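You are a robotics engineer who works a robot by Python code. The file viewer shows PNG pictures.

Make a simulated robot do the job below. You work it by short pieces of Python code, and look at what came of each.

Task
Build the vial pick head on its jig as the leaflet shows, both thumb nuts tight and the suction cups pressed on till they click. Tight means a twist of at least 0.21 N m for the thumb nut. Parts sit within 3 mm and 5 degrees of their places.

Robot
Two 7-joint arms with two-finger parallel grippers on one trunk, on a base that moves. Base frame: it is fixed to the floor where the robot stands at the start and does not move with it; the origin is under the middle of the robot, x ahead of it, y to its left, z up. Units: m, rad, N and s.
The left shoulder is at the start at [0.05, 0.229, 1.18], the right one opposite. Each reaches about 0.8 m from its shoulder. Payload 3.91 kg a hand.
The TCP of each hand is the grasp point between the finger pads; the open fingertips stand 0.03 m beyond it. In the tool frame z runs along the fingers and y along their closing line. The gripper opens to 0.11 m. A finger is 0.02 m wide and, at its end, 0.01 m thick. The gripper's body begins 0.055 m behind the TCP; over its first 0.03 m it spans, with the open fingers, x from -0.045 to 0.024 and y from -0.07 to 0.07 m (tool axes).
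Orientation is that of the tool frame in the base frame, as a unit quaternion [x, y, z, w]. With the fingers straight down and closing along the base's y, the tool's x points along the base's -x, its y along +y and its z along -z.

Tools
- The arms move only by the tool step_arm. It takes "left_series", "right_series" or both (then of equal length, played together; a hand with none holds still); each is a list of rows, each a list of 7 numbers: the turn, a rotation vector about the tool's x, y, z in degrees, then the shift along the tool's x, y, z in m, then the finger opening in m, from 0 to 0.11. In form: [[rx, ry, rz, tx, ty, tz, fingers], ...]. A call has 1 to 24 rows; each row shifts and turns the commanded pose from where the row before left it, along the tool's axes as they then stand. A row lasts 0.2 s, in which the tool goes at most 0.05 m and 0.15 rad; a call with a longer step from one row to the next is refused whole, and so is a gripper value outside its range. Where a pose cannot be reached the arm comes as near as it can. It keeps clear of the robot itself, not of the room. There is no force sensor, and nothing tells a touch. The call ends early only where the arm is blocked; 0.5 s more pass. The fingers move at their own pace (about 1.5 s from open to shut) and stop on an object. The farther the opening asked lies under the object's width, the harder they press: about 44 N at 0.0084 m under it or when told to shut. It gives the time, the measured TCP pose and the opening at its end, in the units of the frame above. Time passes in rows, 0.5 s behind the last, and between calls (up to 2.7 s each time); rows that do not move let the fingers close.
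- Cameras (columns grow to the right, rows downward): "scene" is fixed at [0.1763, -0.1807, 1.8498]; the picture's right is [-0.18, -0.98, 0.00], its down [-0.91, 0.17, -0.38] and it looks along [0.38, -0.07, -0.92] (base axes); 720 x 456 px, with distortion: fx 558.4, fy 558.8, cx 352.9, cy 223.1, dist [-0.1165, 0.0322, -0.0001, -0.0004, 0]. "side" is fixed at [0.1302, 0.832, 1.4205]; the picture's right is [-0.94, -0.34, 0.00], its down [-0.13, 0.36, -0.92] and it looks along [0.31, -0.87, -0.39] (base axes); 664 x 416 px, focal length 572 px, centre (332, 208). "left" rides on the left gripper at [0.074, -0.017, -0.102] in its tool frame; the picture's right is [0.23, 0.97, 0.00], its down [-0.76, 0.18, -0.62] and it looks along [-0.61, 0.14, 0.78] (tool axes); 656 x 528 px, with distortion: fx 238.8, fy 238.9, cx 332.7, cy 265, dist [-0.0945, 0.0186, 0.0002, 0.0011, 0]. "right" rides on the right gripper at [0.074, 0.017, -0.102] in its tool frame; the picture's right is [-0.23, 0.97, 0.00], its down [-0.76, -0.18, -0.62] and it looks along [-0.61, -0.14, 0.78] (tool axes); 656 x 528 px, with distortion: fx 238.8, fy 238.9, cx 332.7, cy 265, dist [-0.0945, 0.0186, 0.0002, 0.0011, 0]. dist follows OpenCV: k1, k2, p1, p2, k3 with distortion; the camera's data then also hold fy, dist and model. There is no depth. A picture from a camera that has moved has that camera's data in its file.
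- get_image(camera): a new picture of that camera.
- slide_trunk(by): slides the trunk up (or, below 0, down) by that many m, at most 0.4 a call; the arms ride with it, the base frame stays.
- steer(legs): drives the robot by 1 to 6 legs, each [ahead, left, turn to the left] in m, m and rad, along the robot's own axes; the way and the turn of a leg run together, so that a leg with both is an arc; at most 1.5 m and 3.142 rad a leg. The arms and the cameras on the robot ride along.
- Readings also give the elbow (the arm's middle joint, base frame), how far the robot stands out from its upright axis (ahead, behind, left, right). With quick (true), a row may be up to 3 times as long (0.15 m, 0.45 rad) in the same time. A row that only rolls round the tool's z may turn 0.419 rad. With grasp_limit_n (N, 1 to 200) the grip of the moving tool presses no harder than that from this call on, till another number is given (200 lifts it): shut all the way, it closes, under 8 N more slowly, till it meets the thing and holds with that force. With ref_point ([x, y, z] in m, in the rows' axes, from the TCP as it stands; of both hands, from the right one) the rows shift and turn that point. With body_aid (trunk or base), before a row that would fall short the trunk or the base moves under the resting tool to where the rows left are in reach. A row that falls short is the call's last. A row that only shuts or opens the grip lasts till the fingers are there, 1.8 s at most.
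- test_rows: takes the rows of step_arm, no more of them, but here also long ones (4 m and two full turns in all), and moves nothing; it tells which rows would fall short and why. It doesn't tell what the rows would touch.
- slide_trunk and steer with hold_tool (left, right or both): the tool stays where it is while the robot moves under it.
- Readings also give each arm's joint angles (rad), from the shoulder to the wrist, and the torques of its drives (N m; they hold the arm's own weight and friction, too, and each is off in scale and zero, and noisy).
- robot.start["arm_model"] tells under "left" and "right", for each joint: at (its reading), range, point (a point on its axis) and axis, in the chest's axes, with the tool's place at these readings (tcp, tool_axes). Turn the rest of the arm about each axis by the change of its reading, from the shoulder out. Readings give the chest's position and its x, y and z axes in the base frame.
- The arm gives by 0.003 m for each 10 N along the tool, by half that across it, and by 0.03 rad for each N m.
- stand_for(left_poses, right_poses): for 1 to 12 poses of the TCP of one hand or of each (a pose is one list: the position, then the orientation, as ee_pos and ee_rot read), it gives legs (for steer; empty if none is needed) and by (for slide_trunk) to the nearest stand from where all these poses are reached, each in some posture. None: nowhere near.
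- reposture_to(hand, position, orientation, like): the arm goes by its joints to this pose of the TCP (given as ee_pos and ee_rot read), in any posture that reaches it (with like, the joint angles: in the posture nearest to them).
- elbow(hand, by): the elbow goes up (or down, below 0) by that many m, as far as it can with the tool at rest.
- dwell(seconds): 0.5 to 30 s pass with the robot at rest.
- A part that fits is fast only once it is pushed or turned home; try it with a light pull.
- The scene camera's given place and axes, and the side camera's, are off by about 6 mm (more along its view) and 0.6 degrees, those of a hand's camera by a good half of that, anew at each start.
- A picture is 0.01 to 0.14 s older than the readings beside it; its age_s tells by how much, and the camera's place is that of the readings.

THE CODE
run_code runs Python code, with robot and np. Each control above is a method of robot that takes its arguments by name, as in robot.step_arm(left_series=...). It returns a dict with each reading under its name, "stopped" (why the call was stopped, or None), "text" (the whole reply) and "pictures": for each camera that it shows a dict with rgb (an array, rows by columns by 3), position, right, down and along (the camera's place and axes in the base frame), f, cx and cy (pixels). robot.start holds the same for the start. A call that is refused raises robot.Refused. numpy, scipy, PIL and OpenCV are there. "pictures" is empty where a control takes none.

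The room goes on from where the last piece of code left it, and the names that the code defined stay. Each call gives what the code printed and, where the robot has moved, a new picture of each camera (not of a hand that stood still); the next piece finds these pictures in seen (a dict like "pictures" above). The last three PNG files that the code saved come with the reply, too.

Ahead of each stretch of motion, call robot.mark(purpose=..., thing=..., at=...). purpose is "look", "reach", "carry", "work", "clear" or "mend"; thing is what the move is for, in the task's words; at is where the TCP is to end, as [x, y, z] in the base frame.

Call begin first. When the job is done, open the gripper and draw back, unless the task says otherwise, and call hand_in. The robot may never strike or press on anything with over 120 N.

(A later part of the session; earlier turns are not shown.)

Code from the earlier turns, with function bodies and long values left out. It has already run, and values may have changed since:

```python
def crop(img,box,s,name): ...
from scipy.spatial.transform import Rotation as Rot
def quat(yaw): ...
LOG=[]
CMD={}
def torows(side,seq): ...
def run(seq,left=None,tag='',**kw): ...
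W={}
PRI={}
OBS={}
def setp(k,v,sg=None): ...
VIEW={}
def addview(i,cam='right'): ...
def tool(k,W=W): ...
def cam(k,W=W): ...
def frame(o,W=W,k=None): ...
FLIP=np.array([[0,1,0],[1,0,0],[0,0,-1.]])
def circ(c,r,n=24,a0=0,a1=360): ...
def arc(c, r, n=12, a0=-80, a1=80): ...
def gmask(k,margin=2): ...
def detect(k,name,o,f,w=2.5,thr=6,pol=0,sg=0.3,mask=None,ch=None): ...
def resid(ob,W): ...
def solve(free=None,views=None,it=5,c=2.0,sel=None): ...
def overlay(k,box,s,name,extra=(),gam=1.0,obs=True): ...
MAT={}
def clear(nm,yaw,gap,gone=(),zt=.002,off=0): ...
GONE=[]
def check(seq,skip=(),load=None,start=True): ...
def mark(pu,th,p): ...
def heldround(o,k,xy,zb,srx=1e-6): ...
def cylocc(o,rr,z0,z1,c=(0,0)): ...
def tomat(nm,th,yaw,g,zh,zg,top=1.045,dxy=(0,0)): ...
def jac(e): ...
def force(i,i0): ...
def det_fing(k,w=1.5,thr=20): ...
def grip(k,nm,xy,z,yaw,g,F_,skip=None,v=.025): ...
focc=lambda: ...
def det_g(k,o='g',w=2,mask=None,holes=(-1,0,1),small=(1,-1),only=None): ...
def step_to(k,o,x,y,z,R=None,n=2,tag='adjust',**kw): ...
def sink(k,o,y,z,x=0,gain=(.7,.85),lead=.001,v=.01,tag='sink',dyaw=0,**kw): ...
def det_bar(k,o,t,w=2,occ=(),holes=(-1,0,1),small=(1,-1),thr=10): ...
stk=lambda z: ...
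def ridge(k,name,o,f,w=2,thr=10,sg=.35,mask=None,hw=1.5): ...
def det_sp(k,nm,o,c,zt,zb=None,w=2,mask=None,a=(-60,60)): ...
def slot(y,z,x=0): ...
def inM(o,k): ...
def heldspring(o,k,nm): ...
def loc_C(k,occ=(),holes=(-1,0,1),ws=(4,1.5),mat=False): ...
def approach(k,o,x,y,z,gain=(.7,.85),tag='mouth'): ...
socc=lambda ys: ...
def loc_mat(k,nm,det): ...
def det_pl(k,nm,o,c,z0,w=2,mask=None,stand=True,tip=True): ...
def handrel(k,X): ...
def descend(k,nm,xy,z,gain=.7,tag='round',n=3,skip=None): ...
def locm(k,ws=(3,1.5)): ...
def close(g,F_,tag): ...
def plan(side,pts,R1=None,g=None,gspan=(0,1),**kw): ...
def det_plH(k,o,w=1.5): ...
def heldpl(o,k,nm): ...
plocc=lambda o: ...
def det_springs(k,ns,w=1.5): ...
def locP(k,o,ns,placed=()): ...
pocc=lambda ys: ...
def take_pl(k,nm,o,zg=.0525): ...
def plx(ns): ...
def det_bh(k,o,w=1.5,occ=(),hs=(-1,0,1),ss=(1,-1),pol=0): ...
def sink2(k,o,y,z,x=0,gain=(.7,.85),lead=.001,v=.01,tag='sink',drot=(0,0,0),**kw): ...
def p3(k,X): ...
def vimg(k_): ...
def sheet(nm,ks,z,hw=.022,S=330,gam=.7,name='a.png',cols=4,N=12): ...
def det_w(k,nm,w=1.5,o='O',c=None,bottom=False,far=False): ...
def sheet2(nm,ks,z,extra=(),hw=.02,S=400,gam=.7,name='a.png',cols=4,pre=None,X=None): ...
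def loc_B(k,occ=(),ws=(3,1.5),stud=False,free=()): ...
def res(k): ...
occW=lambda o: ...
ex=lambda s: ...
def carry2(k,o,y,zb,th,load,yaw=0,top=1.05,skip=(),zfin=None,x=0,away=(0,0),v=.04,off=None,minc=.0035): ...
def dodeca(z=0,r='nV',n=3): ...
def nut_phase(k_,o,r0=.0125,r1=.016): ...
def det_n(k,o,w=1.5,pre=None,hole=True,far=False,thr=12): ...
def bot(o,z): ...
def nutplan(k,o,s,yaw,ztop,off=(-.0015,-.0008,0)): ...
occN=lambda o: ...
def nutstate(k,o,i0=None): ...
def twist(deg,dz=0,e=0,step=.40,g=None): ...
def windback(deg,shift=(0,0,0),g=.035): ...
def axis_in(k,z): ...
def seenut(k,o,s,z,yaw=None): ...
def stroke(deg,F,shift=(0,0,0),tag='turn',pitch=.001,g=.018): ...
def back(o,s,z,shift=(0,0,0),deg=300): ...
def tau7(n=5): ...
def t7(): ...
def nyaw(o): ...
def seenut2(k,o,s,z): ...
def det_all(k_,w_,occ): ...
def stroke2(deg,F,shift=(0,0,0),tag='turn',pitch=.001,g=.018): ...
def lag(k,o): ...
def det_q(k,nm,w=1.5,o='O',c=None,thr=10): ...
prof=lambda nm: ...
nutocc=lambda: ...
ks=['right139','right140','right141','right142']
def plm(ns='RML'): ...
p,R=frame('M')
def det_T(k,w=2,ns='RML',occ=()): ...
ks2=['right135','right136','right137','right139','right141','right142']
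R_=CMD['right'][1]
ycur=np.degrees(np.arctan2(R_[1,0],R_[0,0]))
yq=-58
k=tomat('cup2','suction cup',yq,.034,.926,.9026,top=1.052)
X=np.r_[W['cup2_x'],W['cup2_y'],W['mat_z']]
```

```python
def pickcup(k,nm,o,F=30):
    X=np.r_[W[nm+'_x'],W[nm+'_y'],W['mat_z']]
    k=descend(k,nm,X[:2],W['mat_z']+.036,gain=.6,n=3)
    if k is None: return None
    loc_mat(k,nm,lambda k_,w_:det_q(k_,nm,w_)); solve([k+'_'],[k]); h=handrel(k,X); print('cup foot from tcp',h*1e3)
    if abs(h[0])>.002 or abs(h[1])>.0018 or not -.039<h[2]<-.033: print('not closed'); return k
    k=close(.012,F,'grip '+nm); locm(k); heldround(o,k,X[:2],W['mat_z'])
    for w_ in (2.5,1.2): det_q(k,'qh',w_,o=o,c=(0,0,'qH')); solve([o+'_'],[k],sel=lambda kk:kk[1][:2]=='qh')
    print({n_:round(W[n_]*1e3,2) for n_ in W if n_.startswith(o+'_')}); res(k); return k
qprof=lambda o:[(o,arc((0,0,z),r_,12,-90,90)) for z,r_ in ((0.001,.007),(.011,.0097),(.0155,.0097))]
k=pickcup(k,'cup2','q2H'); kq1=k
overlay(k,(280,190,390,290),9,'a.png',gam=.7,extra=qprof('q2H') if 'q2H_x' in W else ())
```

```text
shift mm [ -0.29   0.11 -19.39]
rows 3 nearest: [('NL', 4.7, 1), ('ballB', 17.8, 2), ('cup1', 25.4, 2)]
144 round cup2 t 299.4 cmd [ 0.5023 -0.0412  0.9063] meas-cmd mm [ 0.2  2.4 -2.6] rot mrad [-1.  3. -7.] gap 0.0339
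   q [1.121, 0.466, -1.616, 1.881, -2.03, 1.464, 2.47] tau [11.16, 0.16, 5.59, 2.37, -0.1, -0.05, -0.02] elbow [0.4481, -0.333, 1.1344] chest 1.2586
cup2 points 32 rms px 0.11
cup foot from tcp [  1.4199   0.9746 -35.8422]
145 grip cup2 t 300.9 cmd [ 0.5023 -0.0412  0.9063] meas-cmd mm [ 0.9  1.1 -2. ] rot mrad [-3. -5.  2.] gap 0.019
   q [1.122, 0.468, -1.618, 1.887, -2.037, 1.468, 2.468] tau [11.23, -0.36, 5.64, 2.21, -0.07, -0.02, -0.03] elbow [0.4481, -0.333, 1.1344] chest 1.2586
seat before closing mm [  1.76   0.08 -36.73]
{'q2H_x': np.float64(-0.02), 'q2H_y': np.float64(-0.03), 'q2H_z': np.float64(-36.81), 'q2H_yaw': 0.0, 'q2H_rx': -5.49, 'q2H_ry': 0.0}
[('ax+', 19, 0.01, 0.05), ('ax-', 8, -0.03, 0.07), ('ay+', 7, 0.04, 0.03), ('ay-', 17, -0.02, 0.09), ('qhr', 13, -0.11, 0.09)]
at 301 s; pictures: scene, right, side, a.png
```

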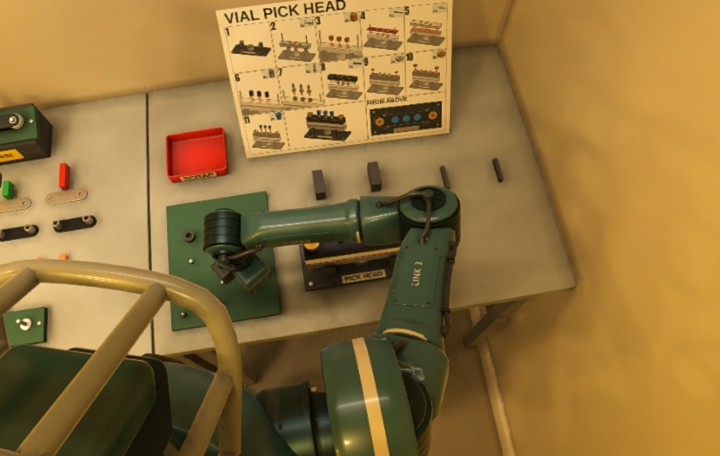

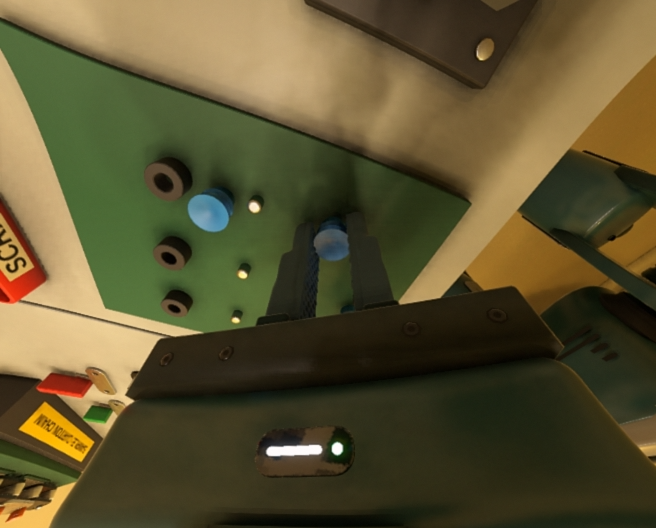

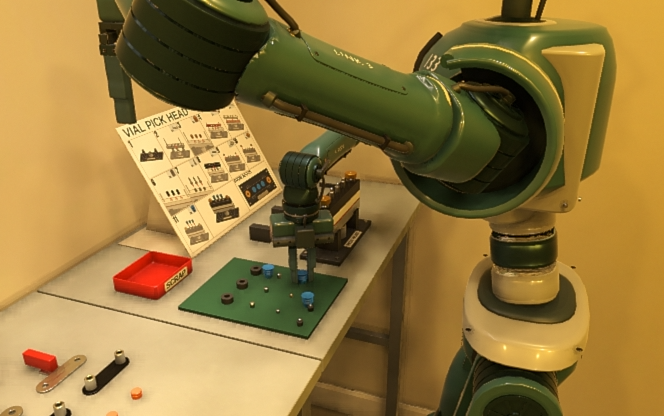

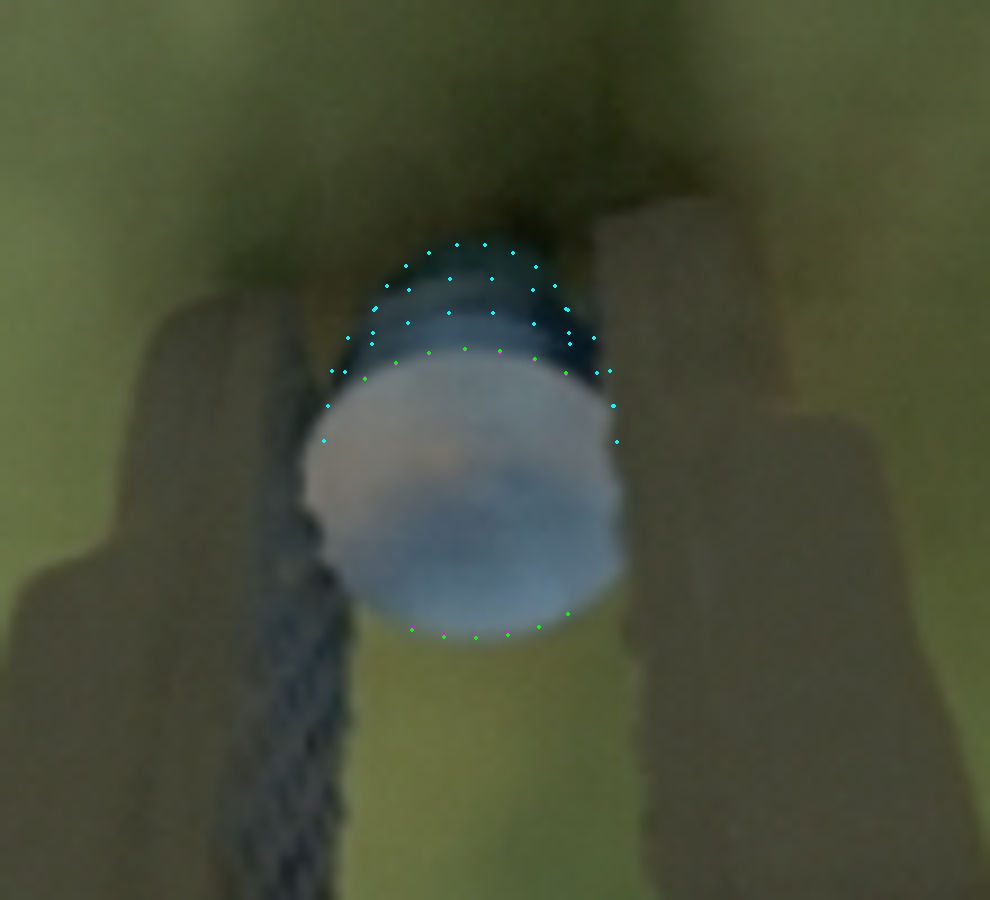

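```python
GONE.append('cup2')
def cupcarry(k,o,n_,yaw=-80,off=(-.0003,.0003,-.002),top=1.068,skip=()):
    p,_=slot(W[f'T{n_}_y'],W['Tz']+.003,W[f'T{n_}_x']); R=quat(yaw); pl=np.array([W[o+'_x'],W[o+'_y'],W[o+'_z']]); tp=p-R@FLIP@pl-np.array(off); p0=CMD['right'][0]
    seq=plan('right',[np.r_[p0[:2],1.045],np.r_[tp[:2],top],tp],R,rad=[.06,.035],rspan=(.25,.9),v=.04)
    c=check(seq,load=(.011,.011,.037),skip=('P'+n_,)+tuple(skip)); t=robot.test_rows(right_series=torows('right',seq))['text'].split('\n')[0]
    if c<.004 or not t.startswith('every'): print('NOT RUN',t); return None
    mark('carry','suction cup',tp+[0,0,-.011]); run(seq,tag='cup hover'); return addview(len(LOG)-1)
occQ=lambda o:cylocc(o,.0115,0,.023)
QOCC=[]
def cupstate(k,o,n_,i0=None,refit=False,ns=None):
    if i0 is not None: force(int(k[5:]),i0)
    occ=occQ(o)+nutocc()+QOCC
    for w_ in (3,1.5):
        det_all(k,w_,occ)
        if w_<2: det_T(k,1.2,ns if ns is not None else ''.join(c for c in 'RML' if c!=n_ and c not in PLACED),occ)
        solve([k+'_'],[k],sel=lambda kk:kk[1][0] in 'jbs')
    for w_ in (2.5,1.2):
        det_q(k,'qh',w_,o=o,c=(0,0,'qH'))
        if refit: solve([o+'_'],[k],sel=lambda kk:kk[1][:2]=='qh')
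    rr=resid(OBS[(k,'qhr')],W); c=inM(o,k); print('held fit',rr.mean().round(2),rr.std().round(2),len(rr),'cup foot off nipple',((c[:2]-[W[f'T{n_}_x'],W[f'T{n_}_y']])*1e3).round(2),'z',round(c[2]*1e3,2),'seat',[round(float(W[o+'_'+a])*1e3,2) for a in 'xyz'],'tilt',(frame(o,W,k)[1][:2,2]*1e3).round(1))
    return c
PLACED=''
k=cupcarry(k,'q2H','R'); kq2=k; ih=len(LOG)-1
cupstate(k,'q2H','R'); res(k)
overlay(k,(250,100,420,320),6,'a.png',gam=.7,extra=qprof('q2H')+plm('R'))
crop(robot.get_image(camera='side')['pictures']['side']['rgb'],(310,150,370,215),14,'b.png')
```

```text
rows 12 nearest: [('NL', 4.7, 0), ('PM', 16.7, 11), ('PL', 23.9, 8), ('ballB', 25.8, 0)]
146 cup hover t 303.8 cmd [ 0.5036 -0.2804  1.0401] meas-cmd mm [ 0.1  2.9 -3.3] rot mrad [-4. -2. -0.] gap 0.019
   q [1.25, 1.258, -1.328, 2.175, -1.691, 1.576, 2.304] tau [7.97, 2.81, 5.64, 0.92, 0.01, -0.02, -0.07] elbow [0.3027, -0.501, 1.2294] chest 1.2595
held fit -0.14 0.23 8 cup foot off nipple [0.54 2.35] z 70.65 seat [-0.02, -0.03, -36.81] tilt [-2.4  1.8]
[('jx+', 15, -0.02, 0.15), ('jx-', 17, 0.49, 0.71), ('jy-', 11, 0.08, 0.19), ('js1-1', 10, 0.06, 0.25), ('js-1-1', 10, 0.03, 0.16), ('bx+', 8, 0.13, 0.29), ('bx-', 5, -0.55, 0.53), ('by-', 6, 0.22, 0.71), ('sTbM', 10, -0.02, 0.25), ('sTbL', 10, -0.15, 0.13), ('sTsL', 14, -0.17, 0.07), ('qhr', 8, -0.14, 0.23)]
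at 304 s; pictures: scene, right, side, a.png, b.png
```

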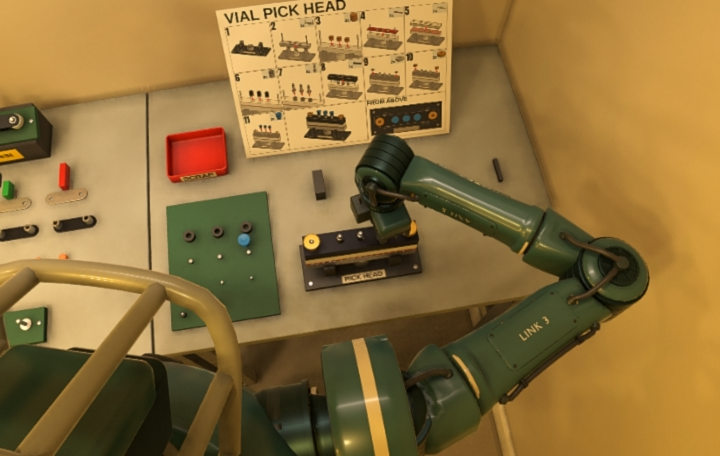

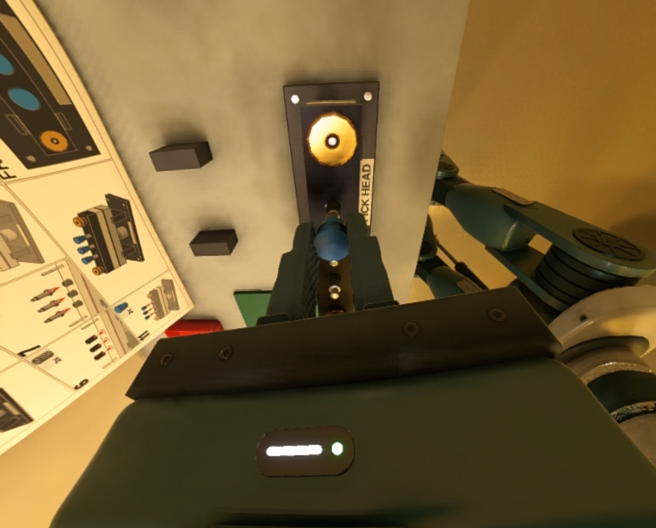

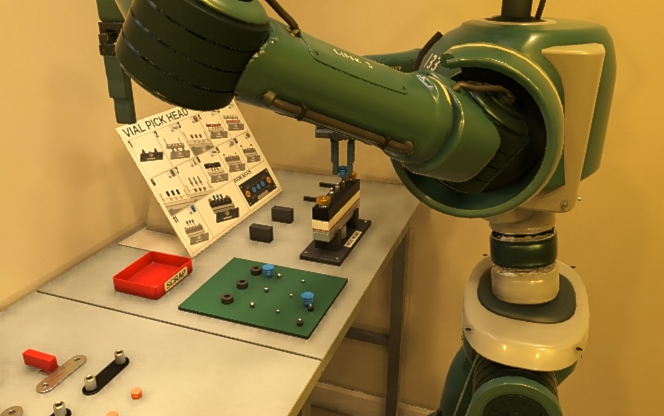

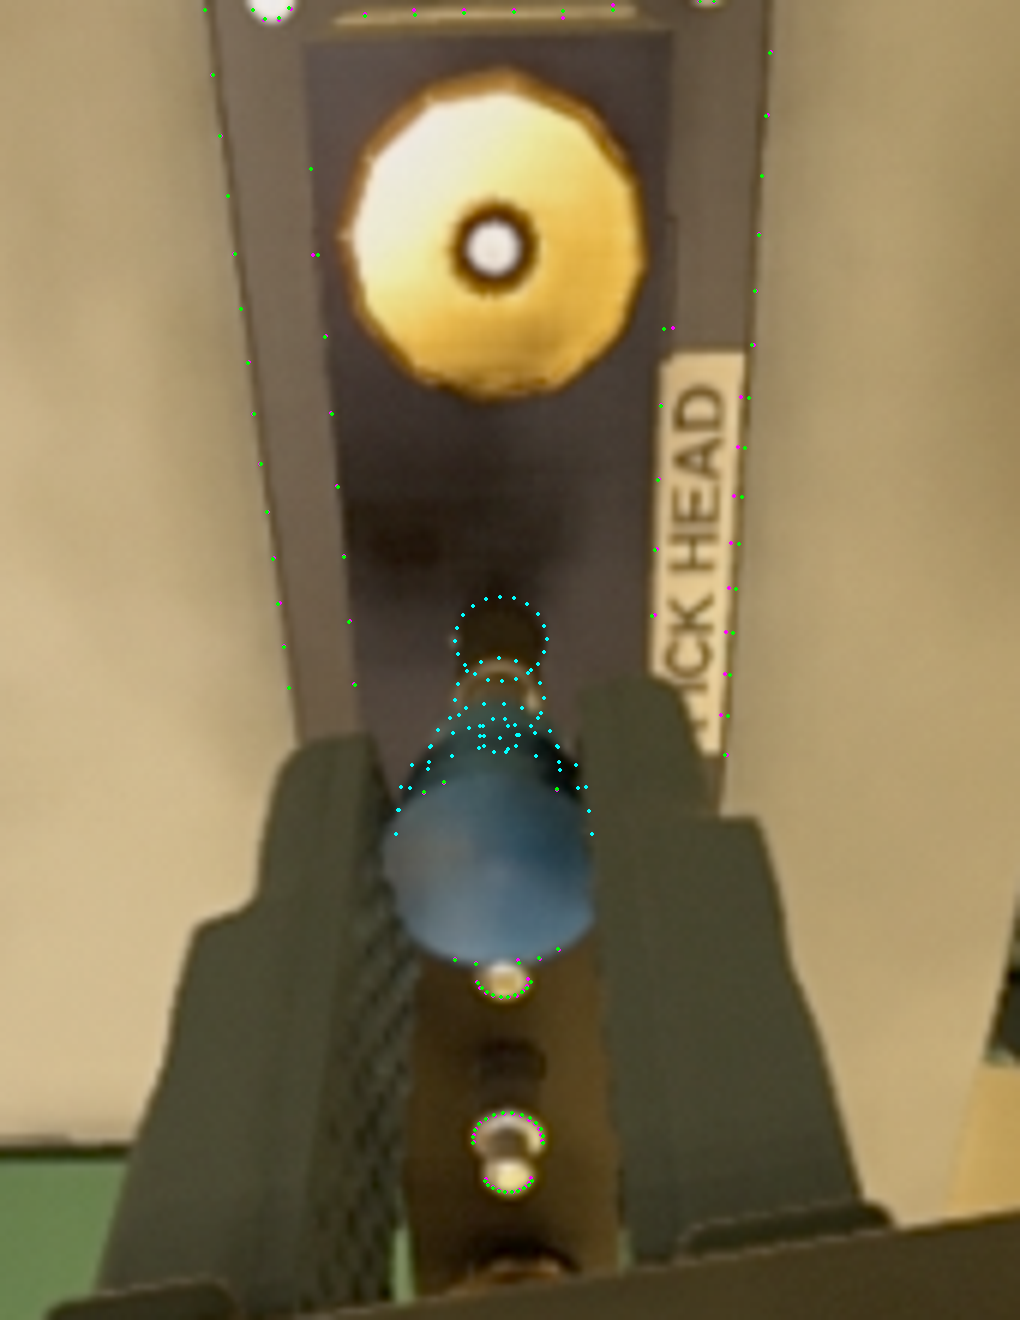

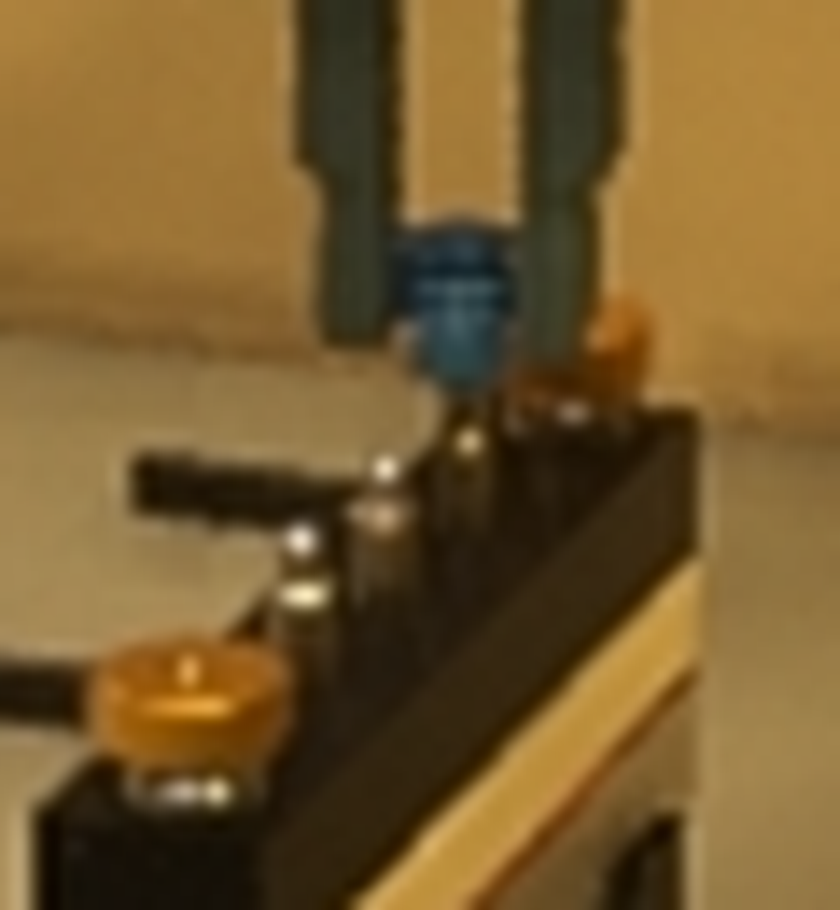

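```python
def det_st(k,w=1.5):
    m=gmask(k,1); n=0; p,R=frame('M')
    for s in (1,-1):
        d=cam(k)['p']-(p+R@[0,s*.082,.0655])
        if d[2]/np.linalg.norm(d)>.88: n+=detect(k,f'sS{s}','M',circ((0,f'{s}*sY','sH'),'sTr',14),w,mask=m,thr=25,pol=1,sg=.4)
    return n
def cupstate(k,o,n_,i0=None,refit=False,ns=None):
    if i0 is not None: force(int(k[5:]),i0)
    occ=occQ(o)+nutocc()+QOCC
    for w_ in (3,1.5,1.2):
        det_all(k,w_,occ); OBS.pop((k,'jx-'),None); det_st(k,min(w_,2))
        if w_<2: det_T(k,1.2,ns if ns is not None else ''.join(c for c in 'RML' if c!=n_ and c not in PLACED),occ)
        solve([k+'_'],[k],sel=lambda kk:kk[1][0] in 'jbs')
    for w_ in (2.5,1.2):
        det_q(k,'qh',w_,o=o,c=(0,0,'qH'),thr=5)
        if refit: solve([o+'_'],[k],sel=lambda kk:kk[1][:2]=='qh')
    rr=resid(OBS[(k,'qhr')],W); c=inM(o,k); print('held fit',rr.mean().round(2),rr.std().round(2),len(rr),'cup foot off nipple',((c[:2]-[W[f'T{n_}_x'],W[f'T{n_}_y']])*1e3).round(2),'z',round(c[2]*1e3,2),'seat',[round(float(W[o+'_'+a])*1e3,2) for a in 'xyz'],'tilt',(frame(o,W,k)[1][:2,2]*1e3).round(1))
    return c
c=cupstate(k,'q2H','R'); res(k)
k=approach(k,'q2H',W['TR_x'],W['TR_y'],.0712,gain=(.7,.8)); kq3=k
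c=cupstate(k,'q2H','R',ih); res(k)
overlay(k,(290,180,380,290),10,'a.png',gam=.6,extra=qprof('q2H')[:1]+plm('R')[1:])
```

```text
held fit -0.14 0.2 11 cup foot off nipple [0.35 1.48] z 71.2 seat [-0.02, -0.03, -36.81] tilt [-4.7 -3.6]
[('jx+', 15, 0.12, 0.14), ('jy-', 11, 0.3, 0.19), ('js1-1', 10, 0.07, 0.16), ('js-1-1', 10, 0.03, 0.14), ('bx+', 8, -0.06, 0.34), ('bx-', 5, -0.48, 0.32), ('by-', 6, -0.26, 0.14), ('sTbM', 10, -0.21, 0.11), ('sTbL', 10, -0.06, 0.14), ('sTsL', 14, -0.15, 0.07), ('qhr', 11, -0.14, 0.2), ('sS-1', 14, 0.14, 0.47)]
shift mm [-0.28 -1.18  0.  ]
147 mouth t 304.5 cmd [ 0.5033 -0.2816  1.0401] meas-cmd mm [-0.7  3.9 -4.2] rot mrad [-4. -2.  2.] gap 0.019
   q [1.25, 1.265, -1.326, 2.176, -1.689, 1.574, 2.299] tau [7.38, 2.57, 5.79, 0.26, 0.06, -0.07, -0.08] elbow [0.2978, -0.5, 1.2262] chest 1.2595
force on tool N [-0.1 -0.2  0.8] rest [-0.38 -0.12  0.33 -0.66  0.04  0.   -0.01] dtau7 -0.01
held fit -0.2 0.29 12 cup foot off nipple [-0.1   0.91] z 70.88 seat [-0.02, -0.03, -36.81] tilt [-3.8  2.6]
[('jx+', 15, 0.02, 0.1), ('jy-', 9, 0.04, 0.16), ('js1-1', 10, -0.01, 0.17), ('js-1-1', 10, 0.05, 0.17), ('bx+', 9, -0.07, 0.24), ('bx-', 6, -0.33, 0.53), ('by-', 6, 0.4, 0.11), ('sS-1', 6, -0.23, 0.63), ('sTbM', 10, 0.22, 0.23), ('sTbL', 10, -0.23, 0.11), ('sTsL', 14, -0.07, 0.18), ('qhr', 12, -0.2, 0.29)]
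at 304 s; pictures: scene, side, a.png
```

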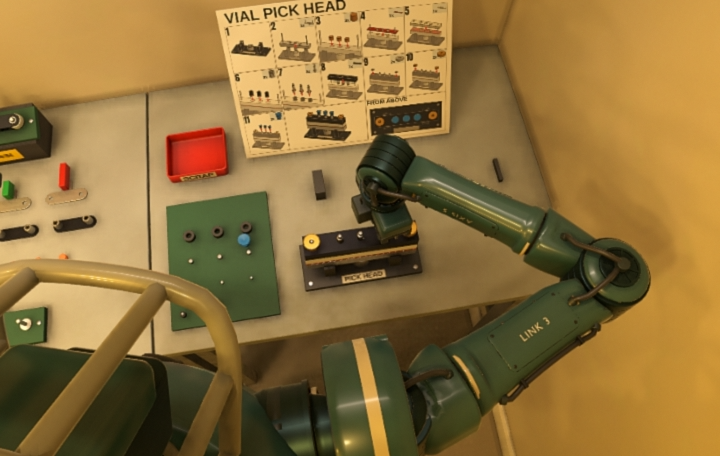

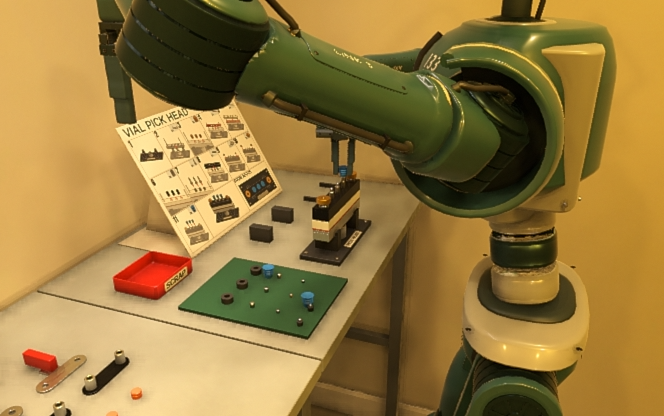

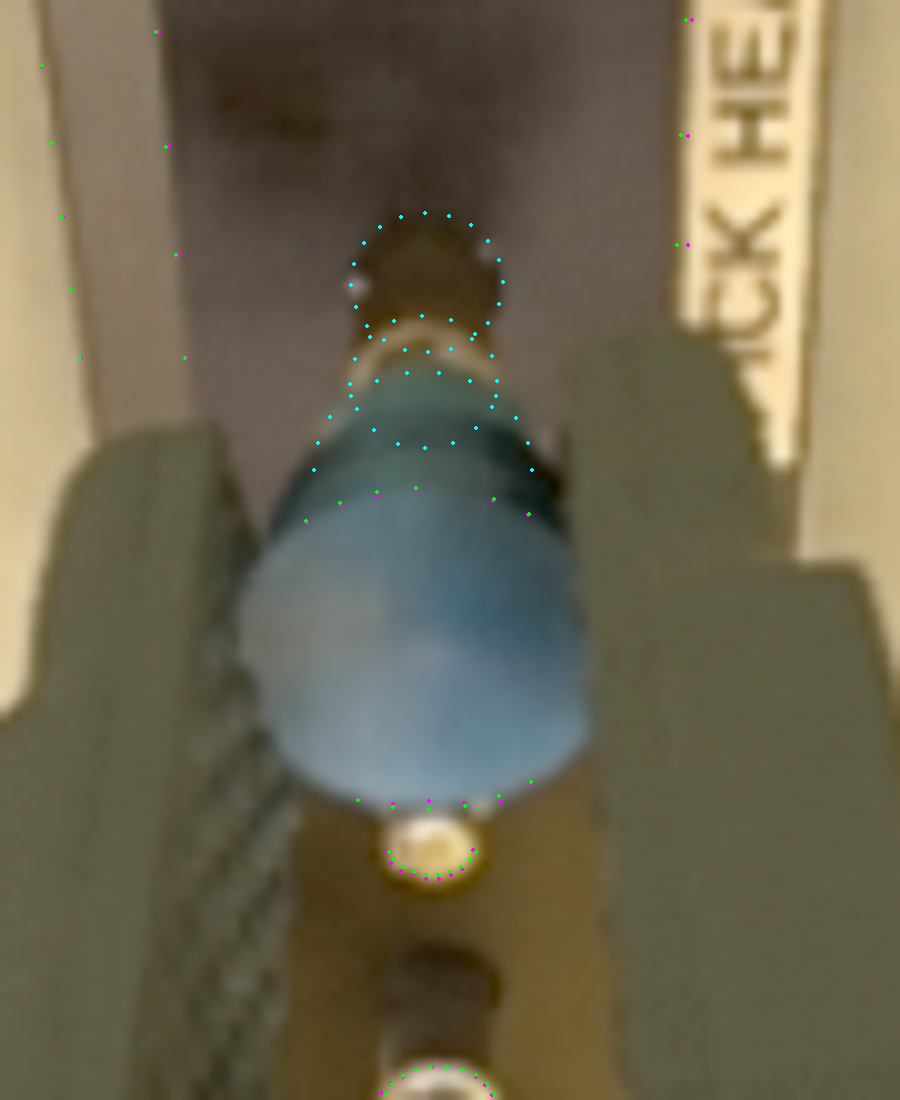

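```python
mark('work','suction cup',CMD['right'][0]+[0,0,-.012])
k=sink2(k,'q2H',W['TR_y'],.063,x=W['TR_x'],gain=(.5,.7),v=.004,lead=.0004,tag='press'); kq4=k
c=cupstate(k,'q2H','R',ih)
overlay(k,(290,180,380,290),10,'a.png',gam=.6,extra=qprof('q2H')[:1]+plm('R')[1:])
crop(robot.get_image(camera='side')['pictures']['side']['rgb'],(310,150,370,215),14,'b.png')
```

```text
shift mm [ 0.03 -0.64 -7.88]
148 press t 305.5 cmd [ 0.5034 -0.2822  1.0322] meas-cmd mm [ 0.9  0.7 -2.1] rot mrad [-4. -2. -0.] gap 0.019
   q [1.234, 1.269, -1.335, 2.173, -1.705, 1.557, 2.292] tau [7.58, 2.43, 5.4, 0.69, -0.13, -0.09, 0.0] elbow [0.3014, -0.5007, 1.2244] chest 1.2594
force on tool N [-0.8  0.1  1.7] rest [-0.06 -0.32  0.05  0.02 -0.01  0.01  0.07] dtau7 0.07
held fit -0.15 0.2 12 cup foot off nipple [-0.09 -1.36] z 63.63 seat [-0.02, -0.03, -36.81] tilt [-3.3  1.9]
at 306 s; pictures: scene, right, side, a.png, b.png
```

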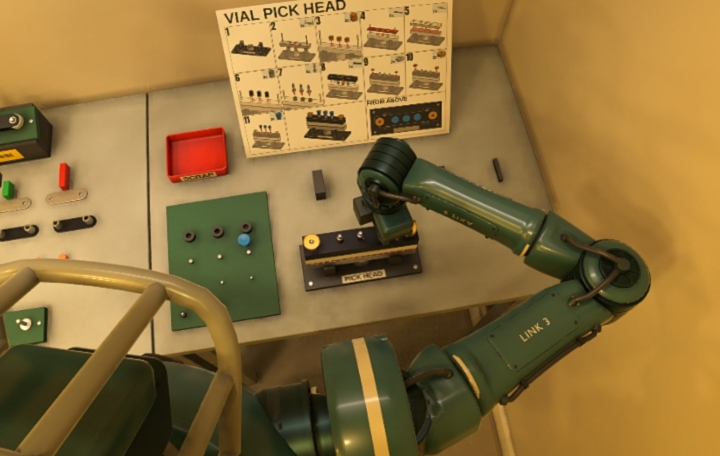

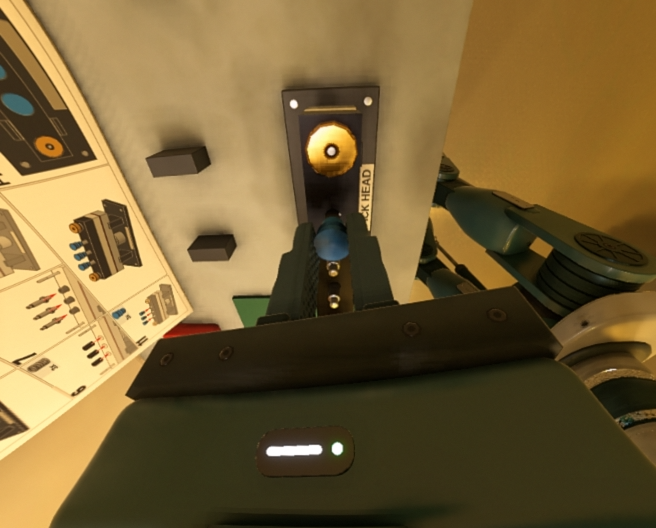

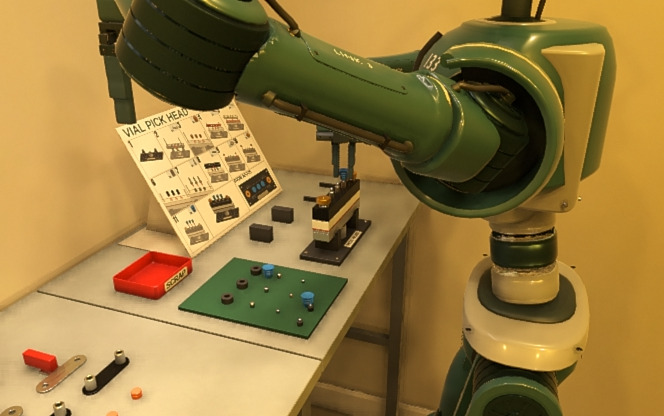

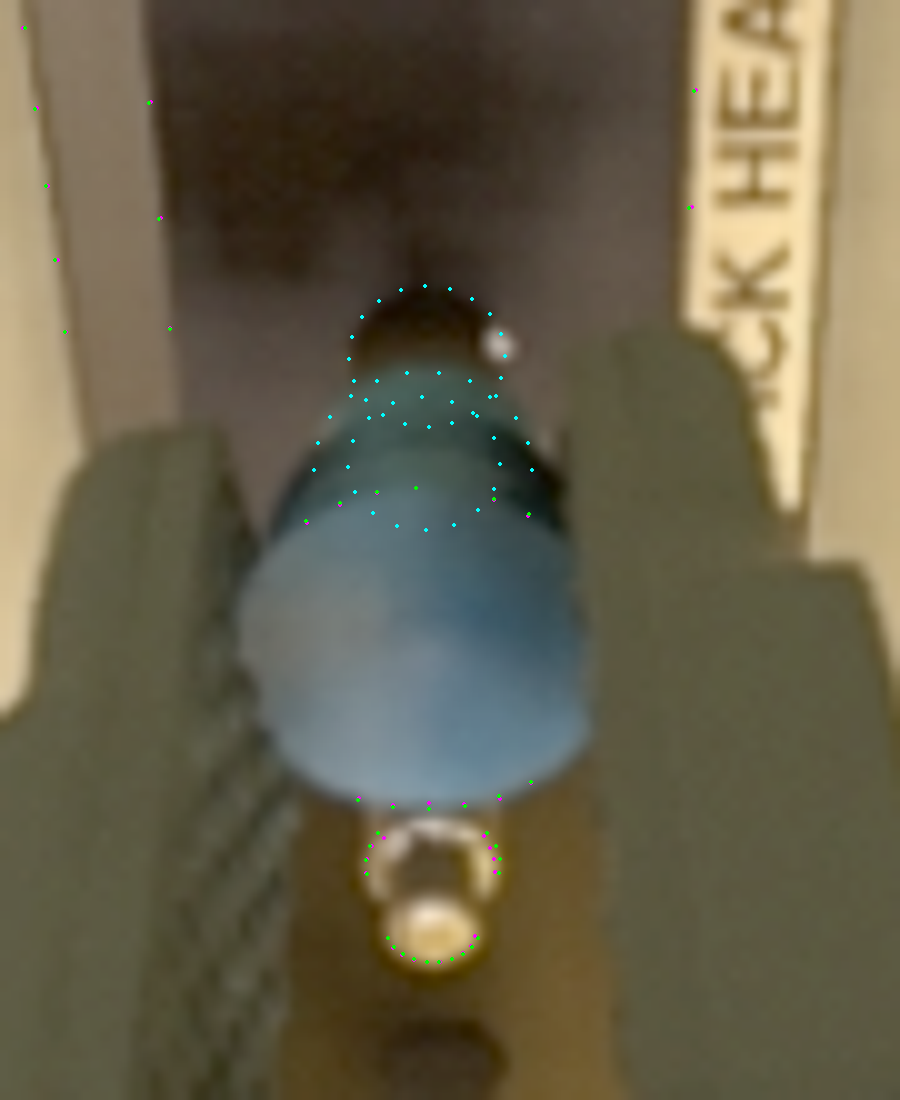

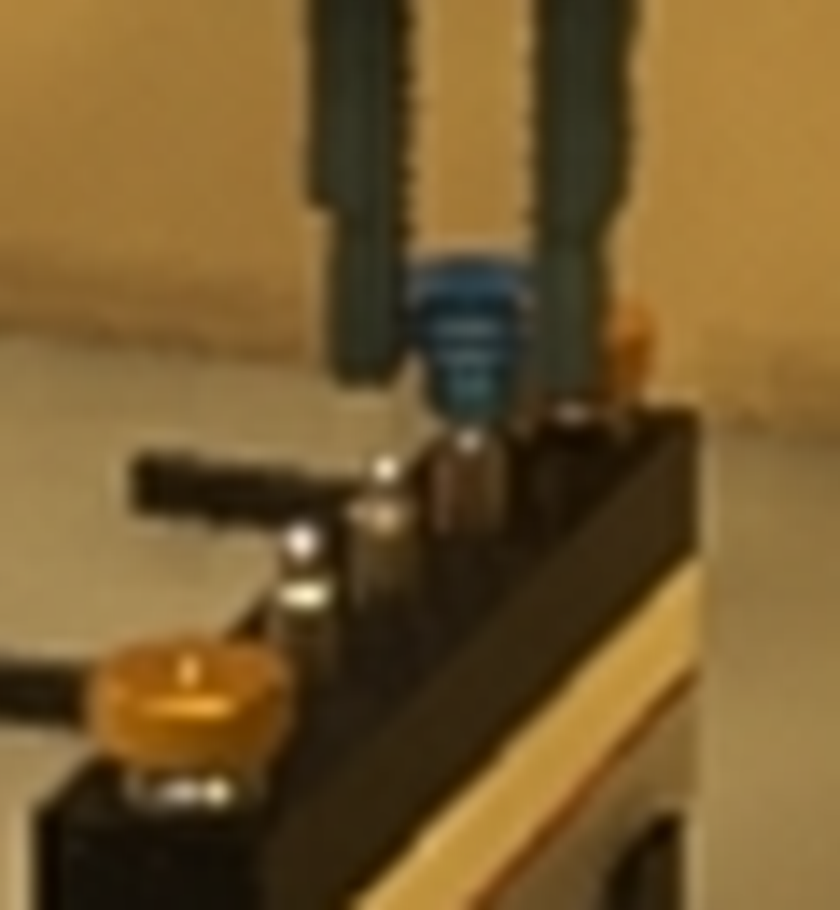

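```python
k=sink2(k,'q2H',W['TR_y'],.0575,x=W['TR_x'],gain=(.5,.55),v=.003,lead=.0015,tag='press'); kq5=k
c=cupstate(k,'q2H','R',ih)
overlay(k,(290,180,380,290),10,'a.png',gam=.6,extra=qprof('q2H')[:1]+plm('R')[2:])
crop(robot.get_image(camera='side')['pictures']['side']['rgb'],(310,150,370,215),14,'b.png')
```

```text
shift mm [ 0.07  0.75 -6.13]
149 press t 306.3 cmd [ 0.5034 -0.2815  1.026 ] meas-cmd mm [ 0.4  2.9 -0.4] rot mrad [-2. -6.  2.] gap 0.019
   q [1.225, 1.262, -1.337, 2.168, -1.716, 1.546, 2.293] tau [4.84, 3.11, 3.41, 0.15, -0.24, 0.15, -0.08] elbow [0.2997, -0.5012, 1.228] chest 1.2596
force on tool N [-0.5  1.5  9.1] rest [-0.4  -0.02  0.25  0.06 -0.    0.   -0.01] dtau7 -0.01
held fit -0.15 0.17 12 cup foot off nipple [0.99 0.14] z 60.93 seat [-0.02, -0.03, -36.81] tilt [-8.9 -5.1]
at 306 s; pictures: scene, right, side, a.png, b.png
```

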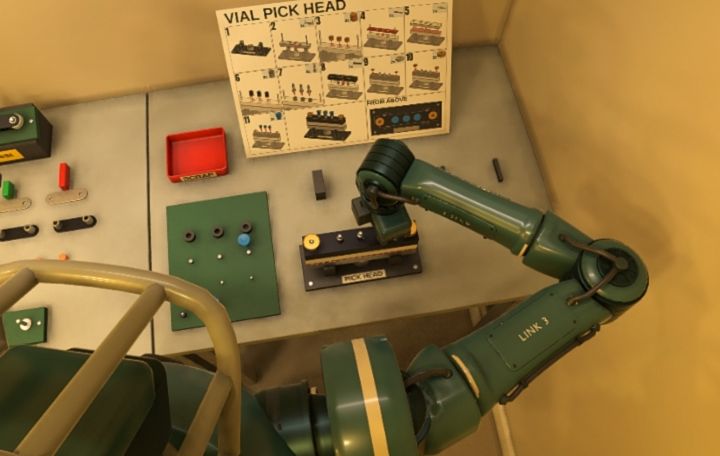

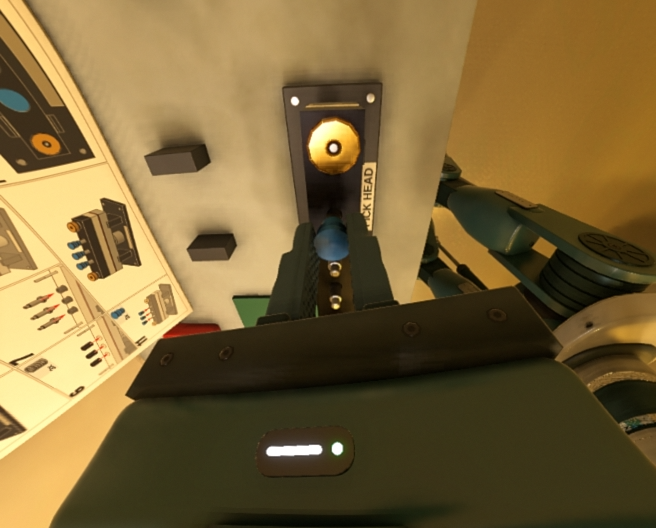

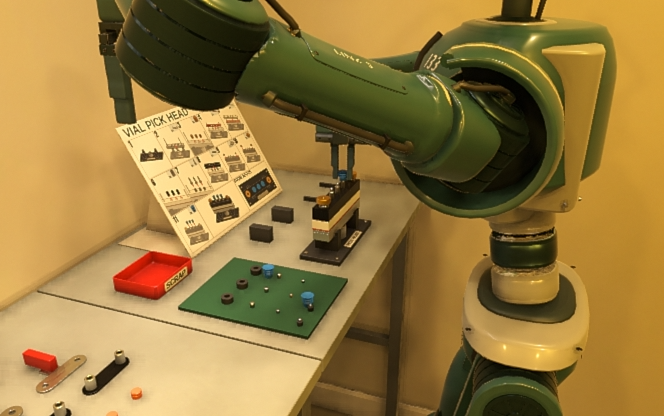

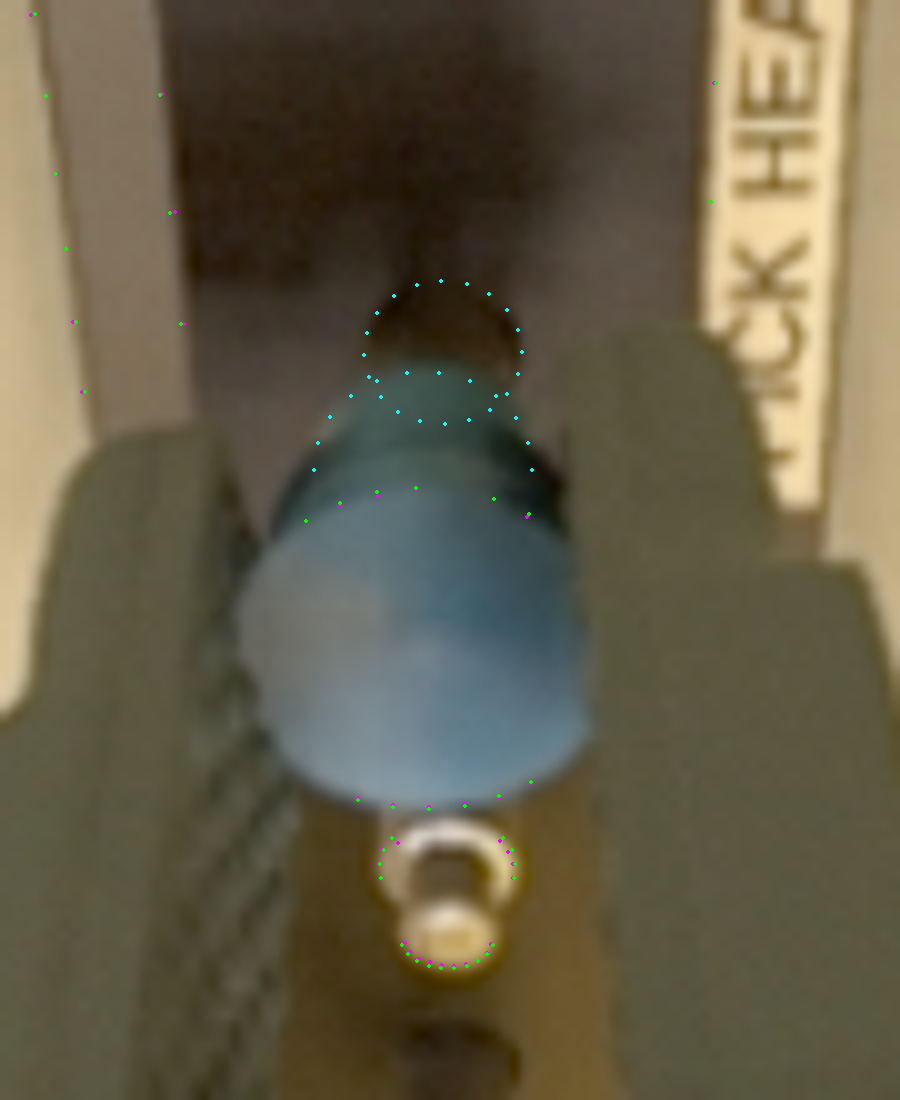

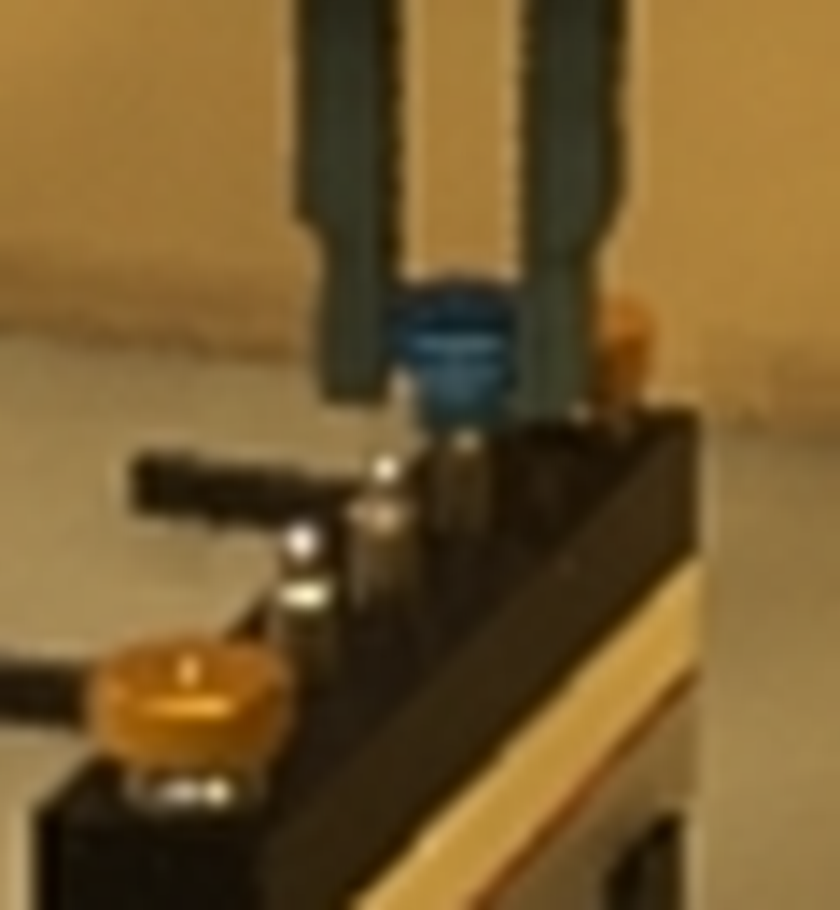

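```python
def zmove(dz,xy=(0,0),n=2,tag='press',**kw):
    run(plan('right',[CMD['right'][0]+np.r_[xy,dz]],n=n),tag=tag,**kw); return addview(len(LOG)-1)
k=zmove(-.0035,(-.0004,0),grasp_limit_n=44); kq6=k
c=cupstate(k,'q2H','R',ih)
overlay(k,(290,180,380,290),10,'a.png',gam=.6,extra=qprof('q2H')[:1]+plm('R')[2:])
crop(robot.get_image(camera='side')['pictures']['side']['rgb'],(310,150,370,215),14,'b.png')
```

```text
150 press t 306.9 cmd [ 0.503  -0.2815  1.0225] meas-cmd mm [-0.1  1.1  5. ] rot mrad [ -0. -16.  -0.] gap 0.0192
   q [1.22, 1.267, -1.337, 2.173, -1.723, 1.538, 2.295] tau [2.25, 1.79, 1.12, 0.21, -0.13, -0.03, 0.01] elbow [0.298, -0.5026, 1.2239] chest 1.2603
force on tool N [-0.8  0.2 17.7] rest [-0.39 -0.63  0.24  0.25 -0.03  0.03  0.08] dtau7 0.08
held fit -0.1 0.21 13 cup foot off nipple [0.8  0.28] z 60.83 seat [-0.02, -0.03, -36.81] tilt [-17.5  -7.7]
at 307 s; pictures: scene, side, a.png, b.png
```

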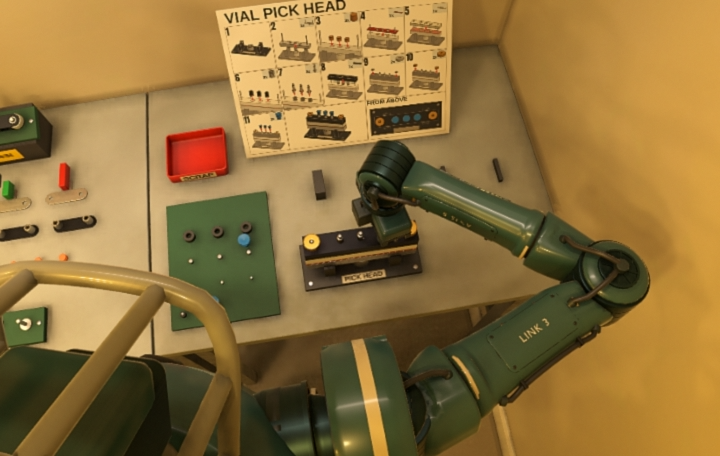

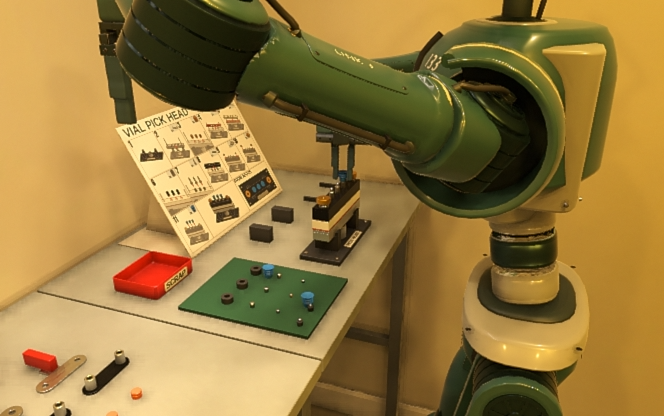

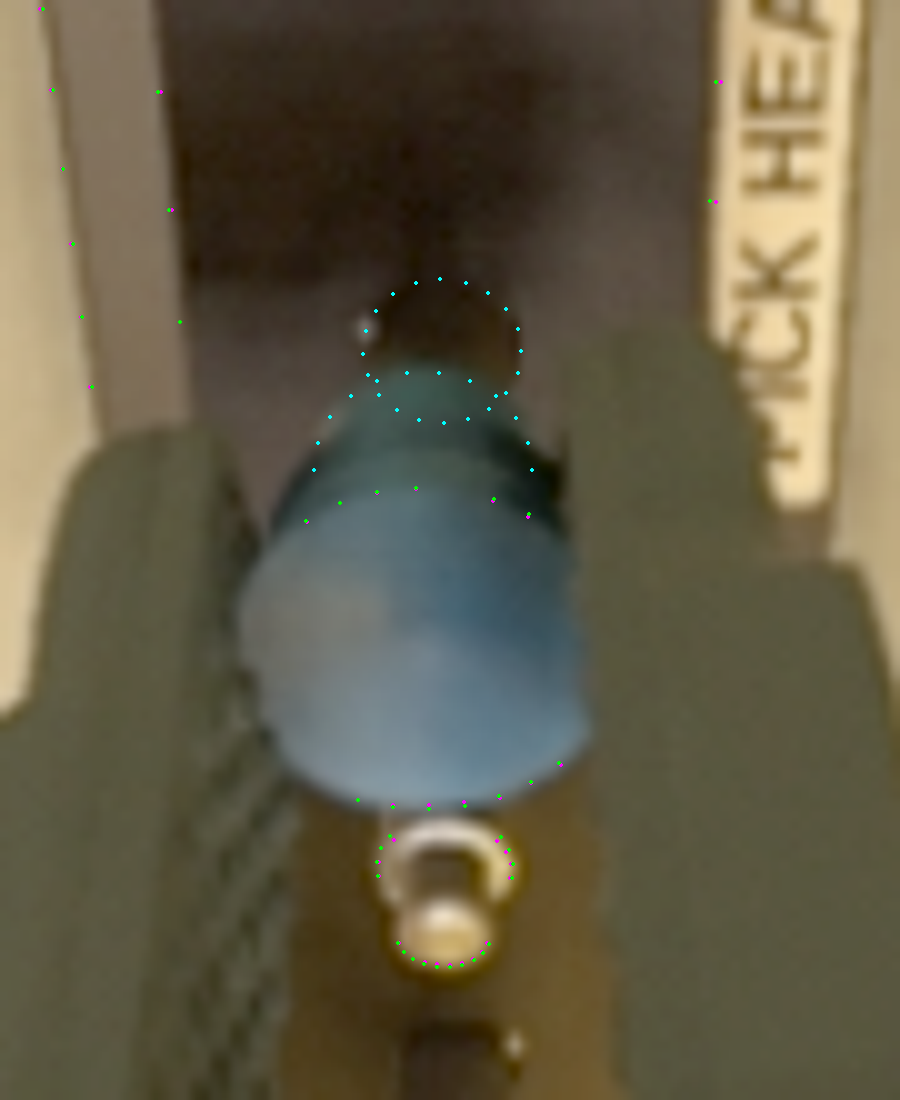

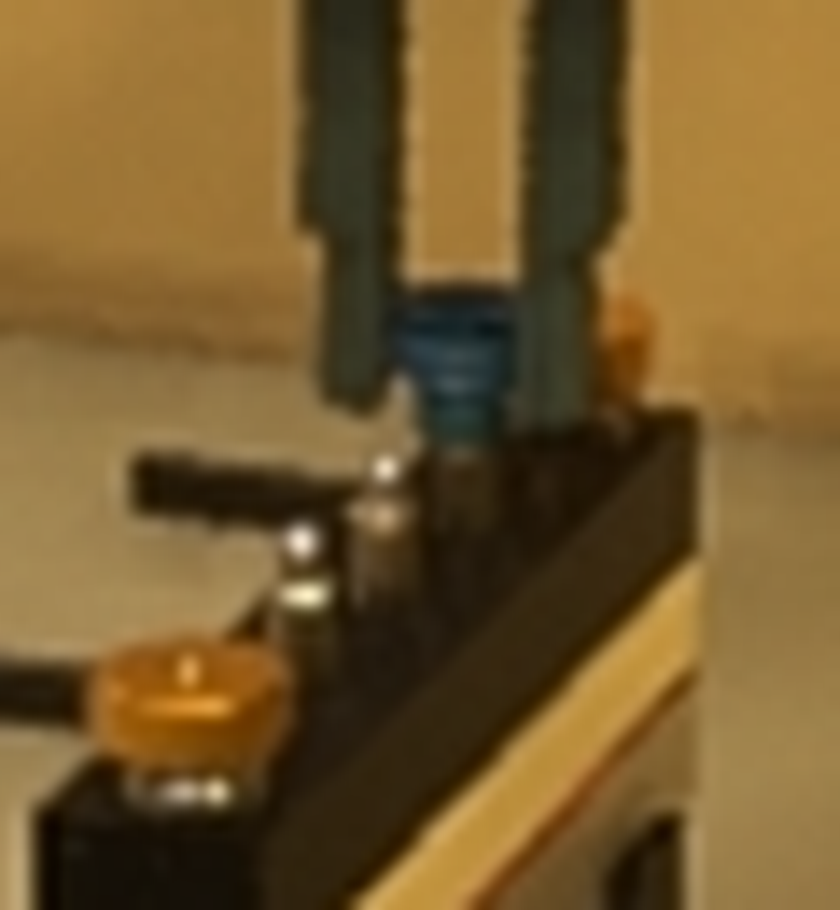

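```python
k=zmove(1.0315-CMD['right'][0][2],(-.0002,-.0001),n=3,tag='light pull'); kq7=k
c=cupstate(k,'q2H','R',ih)
overlay(k,(290,180,380,290),10,'a.png',gam=.6,extra=qprof('q2H')[:1]+plm('R')[2:])
crop(robot.get_image(camera='side')['pictures']['side']['rgb'],(310,150,370,215),14,'b.png')
```

```text
151 light pull t 307.8 cmd [ 0.5028 -0.2816  1.0315] meas-cmd mm [ 1.2  1.  -3.1] rot mrad [-1. -7.  2.] gap 0.0192
   q [1.225, 1.269, -1.332, 2.175, -1.71, 1.55, 2.292] tau [8.08, 3.06, 5.88, 0.45, -0.07, 0.12, -0.07] elbow [0.2986, -0.5036, 1.2263] chest 1.2588
force on tool N [ 0.   0.9 -0.6] rest [-0.08 -0.1   0.1  -0.31  0.02  0.    0.  ] dtau7 0.0
held fit -0.1 0.31 13 cup foot off nipple [ 0.16 -0.67] z 62.69 seat [-0.02, -0.03, -36.81] tilt [-9.1 -7.1]
at 308 s; pictures: scene, side, a.png, b.png
```

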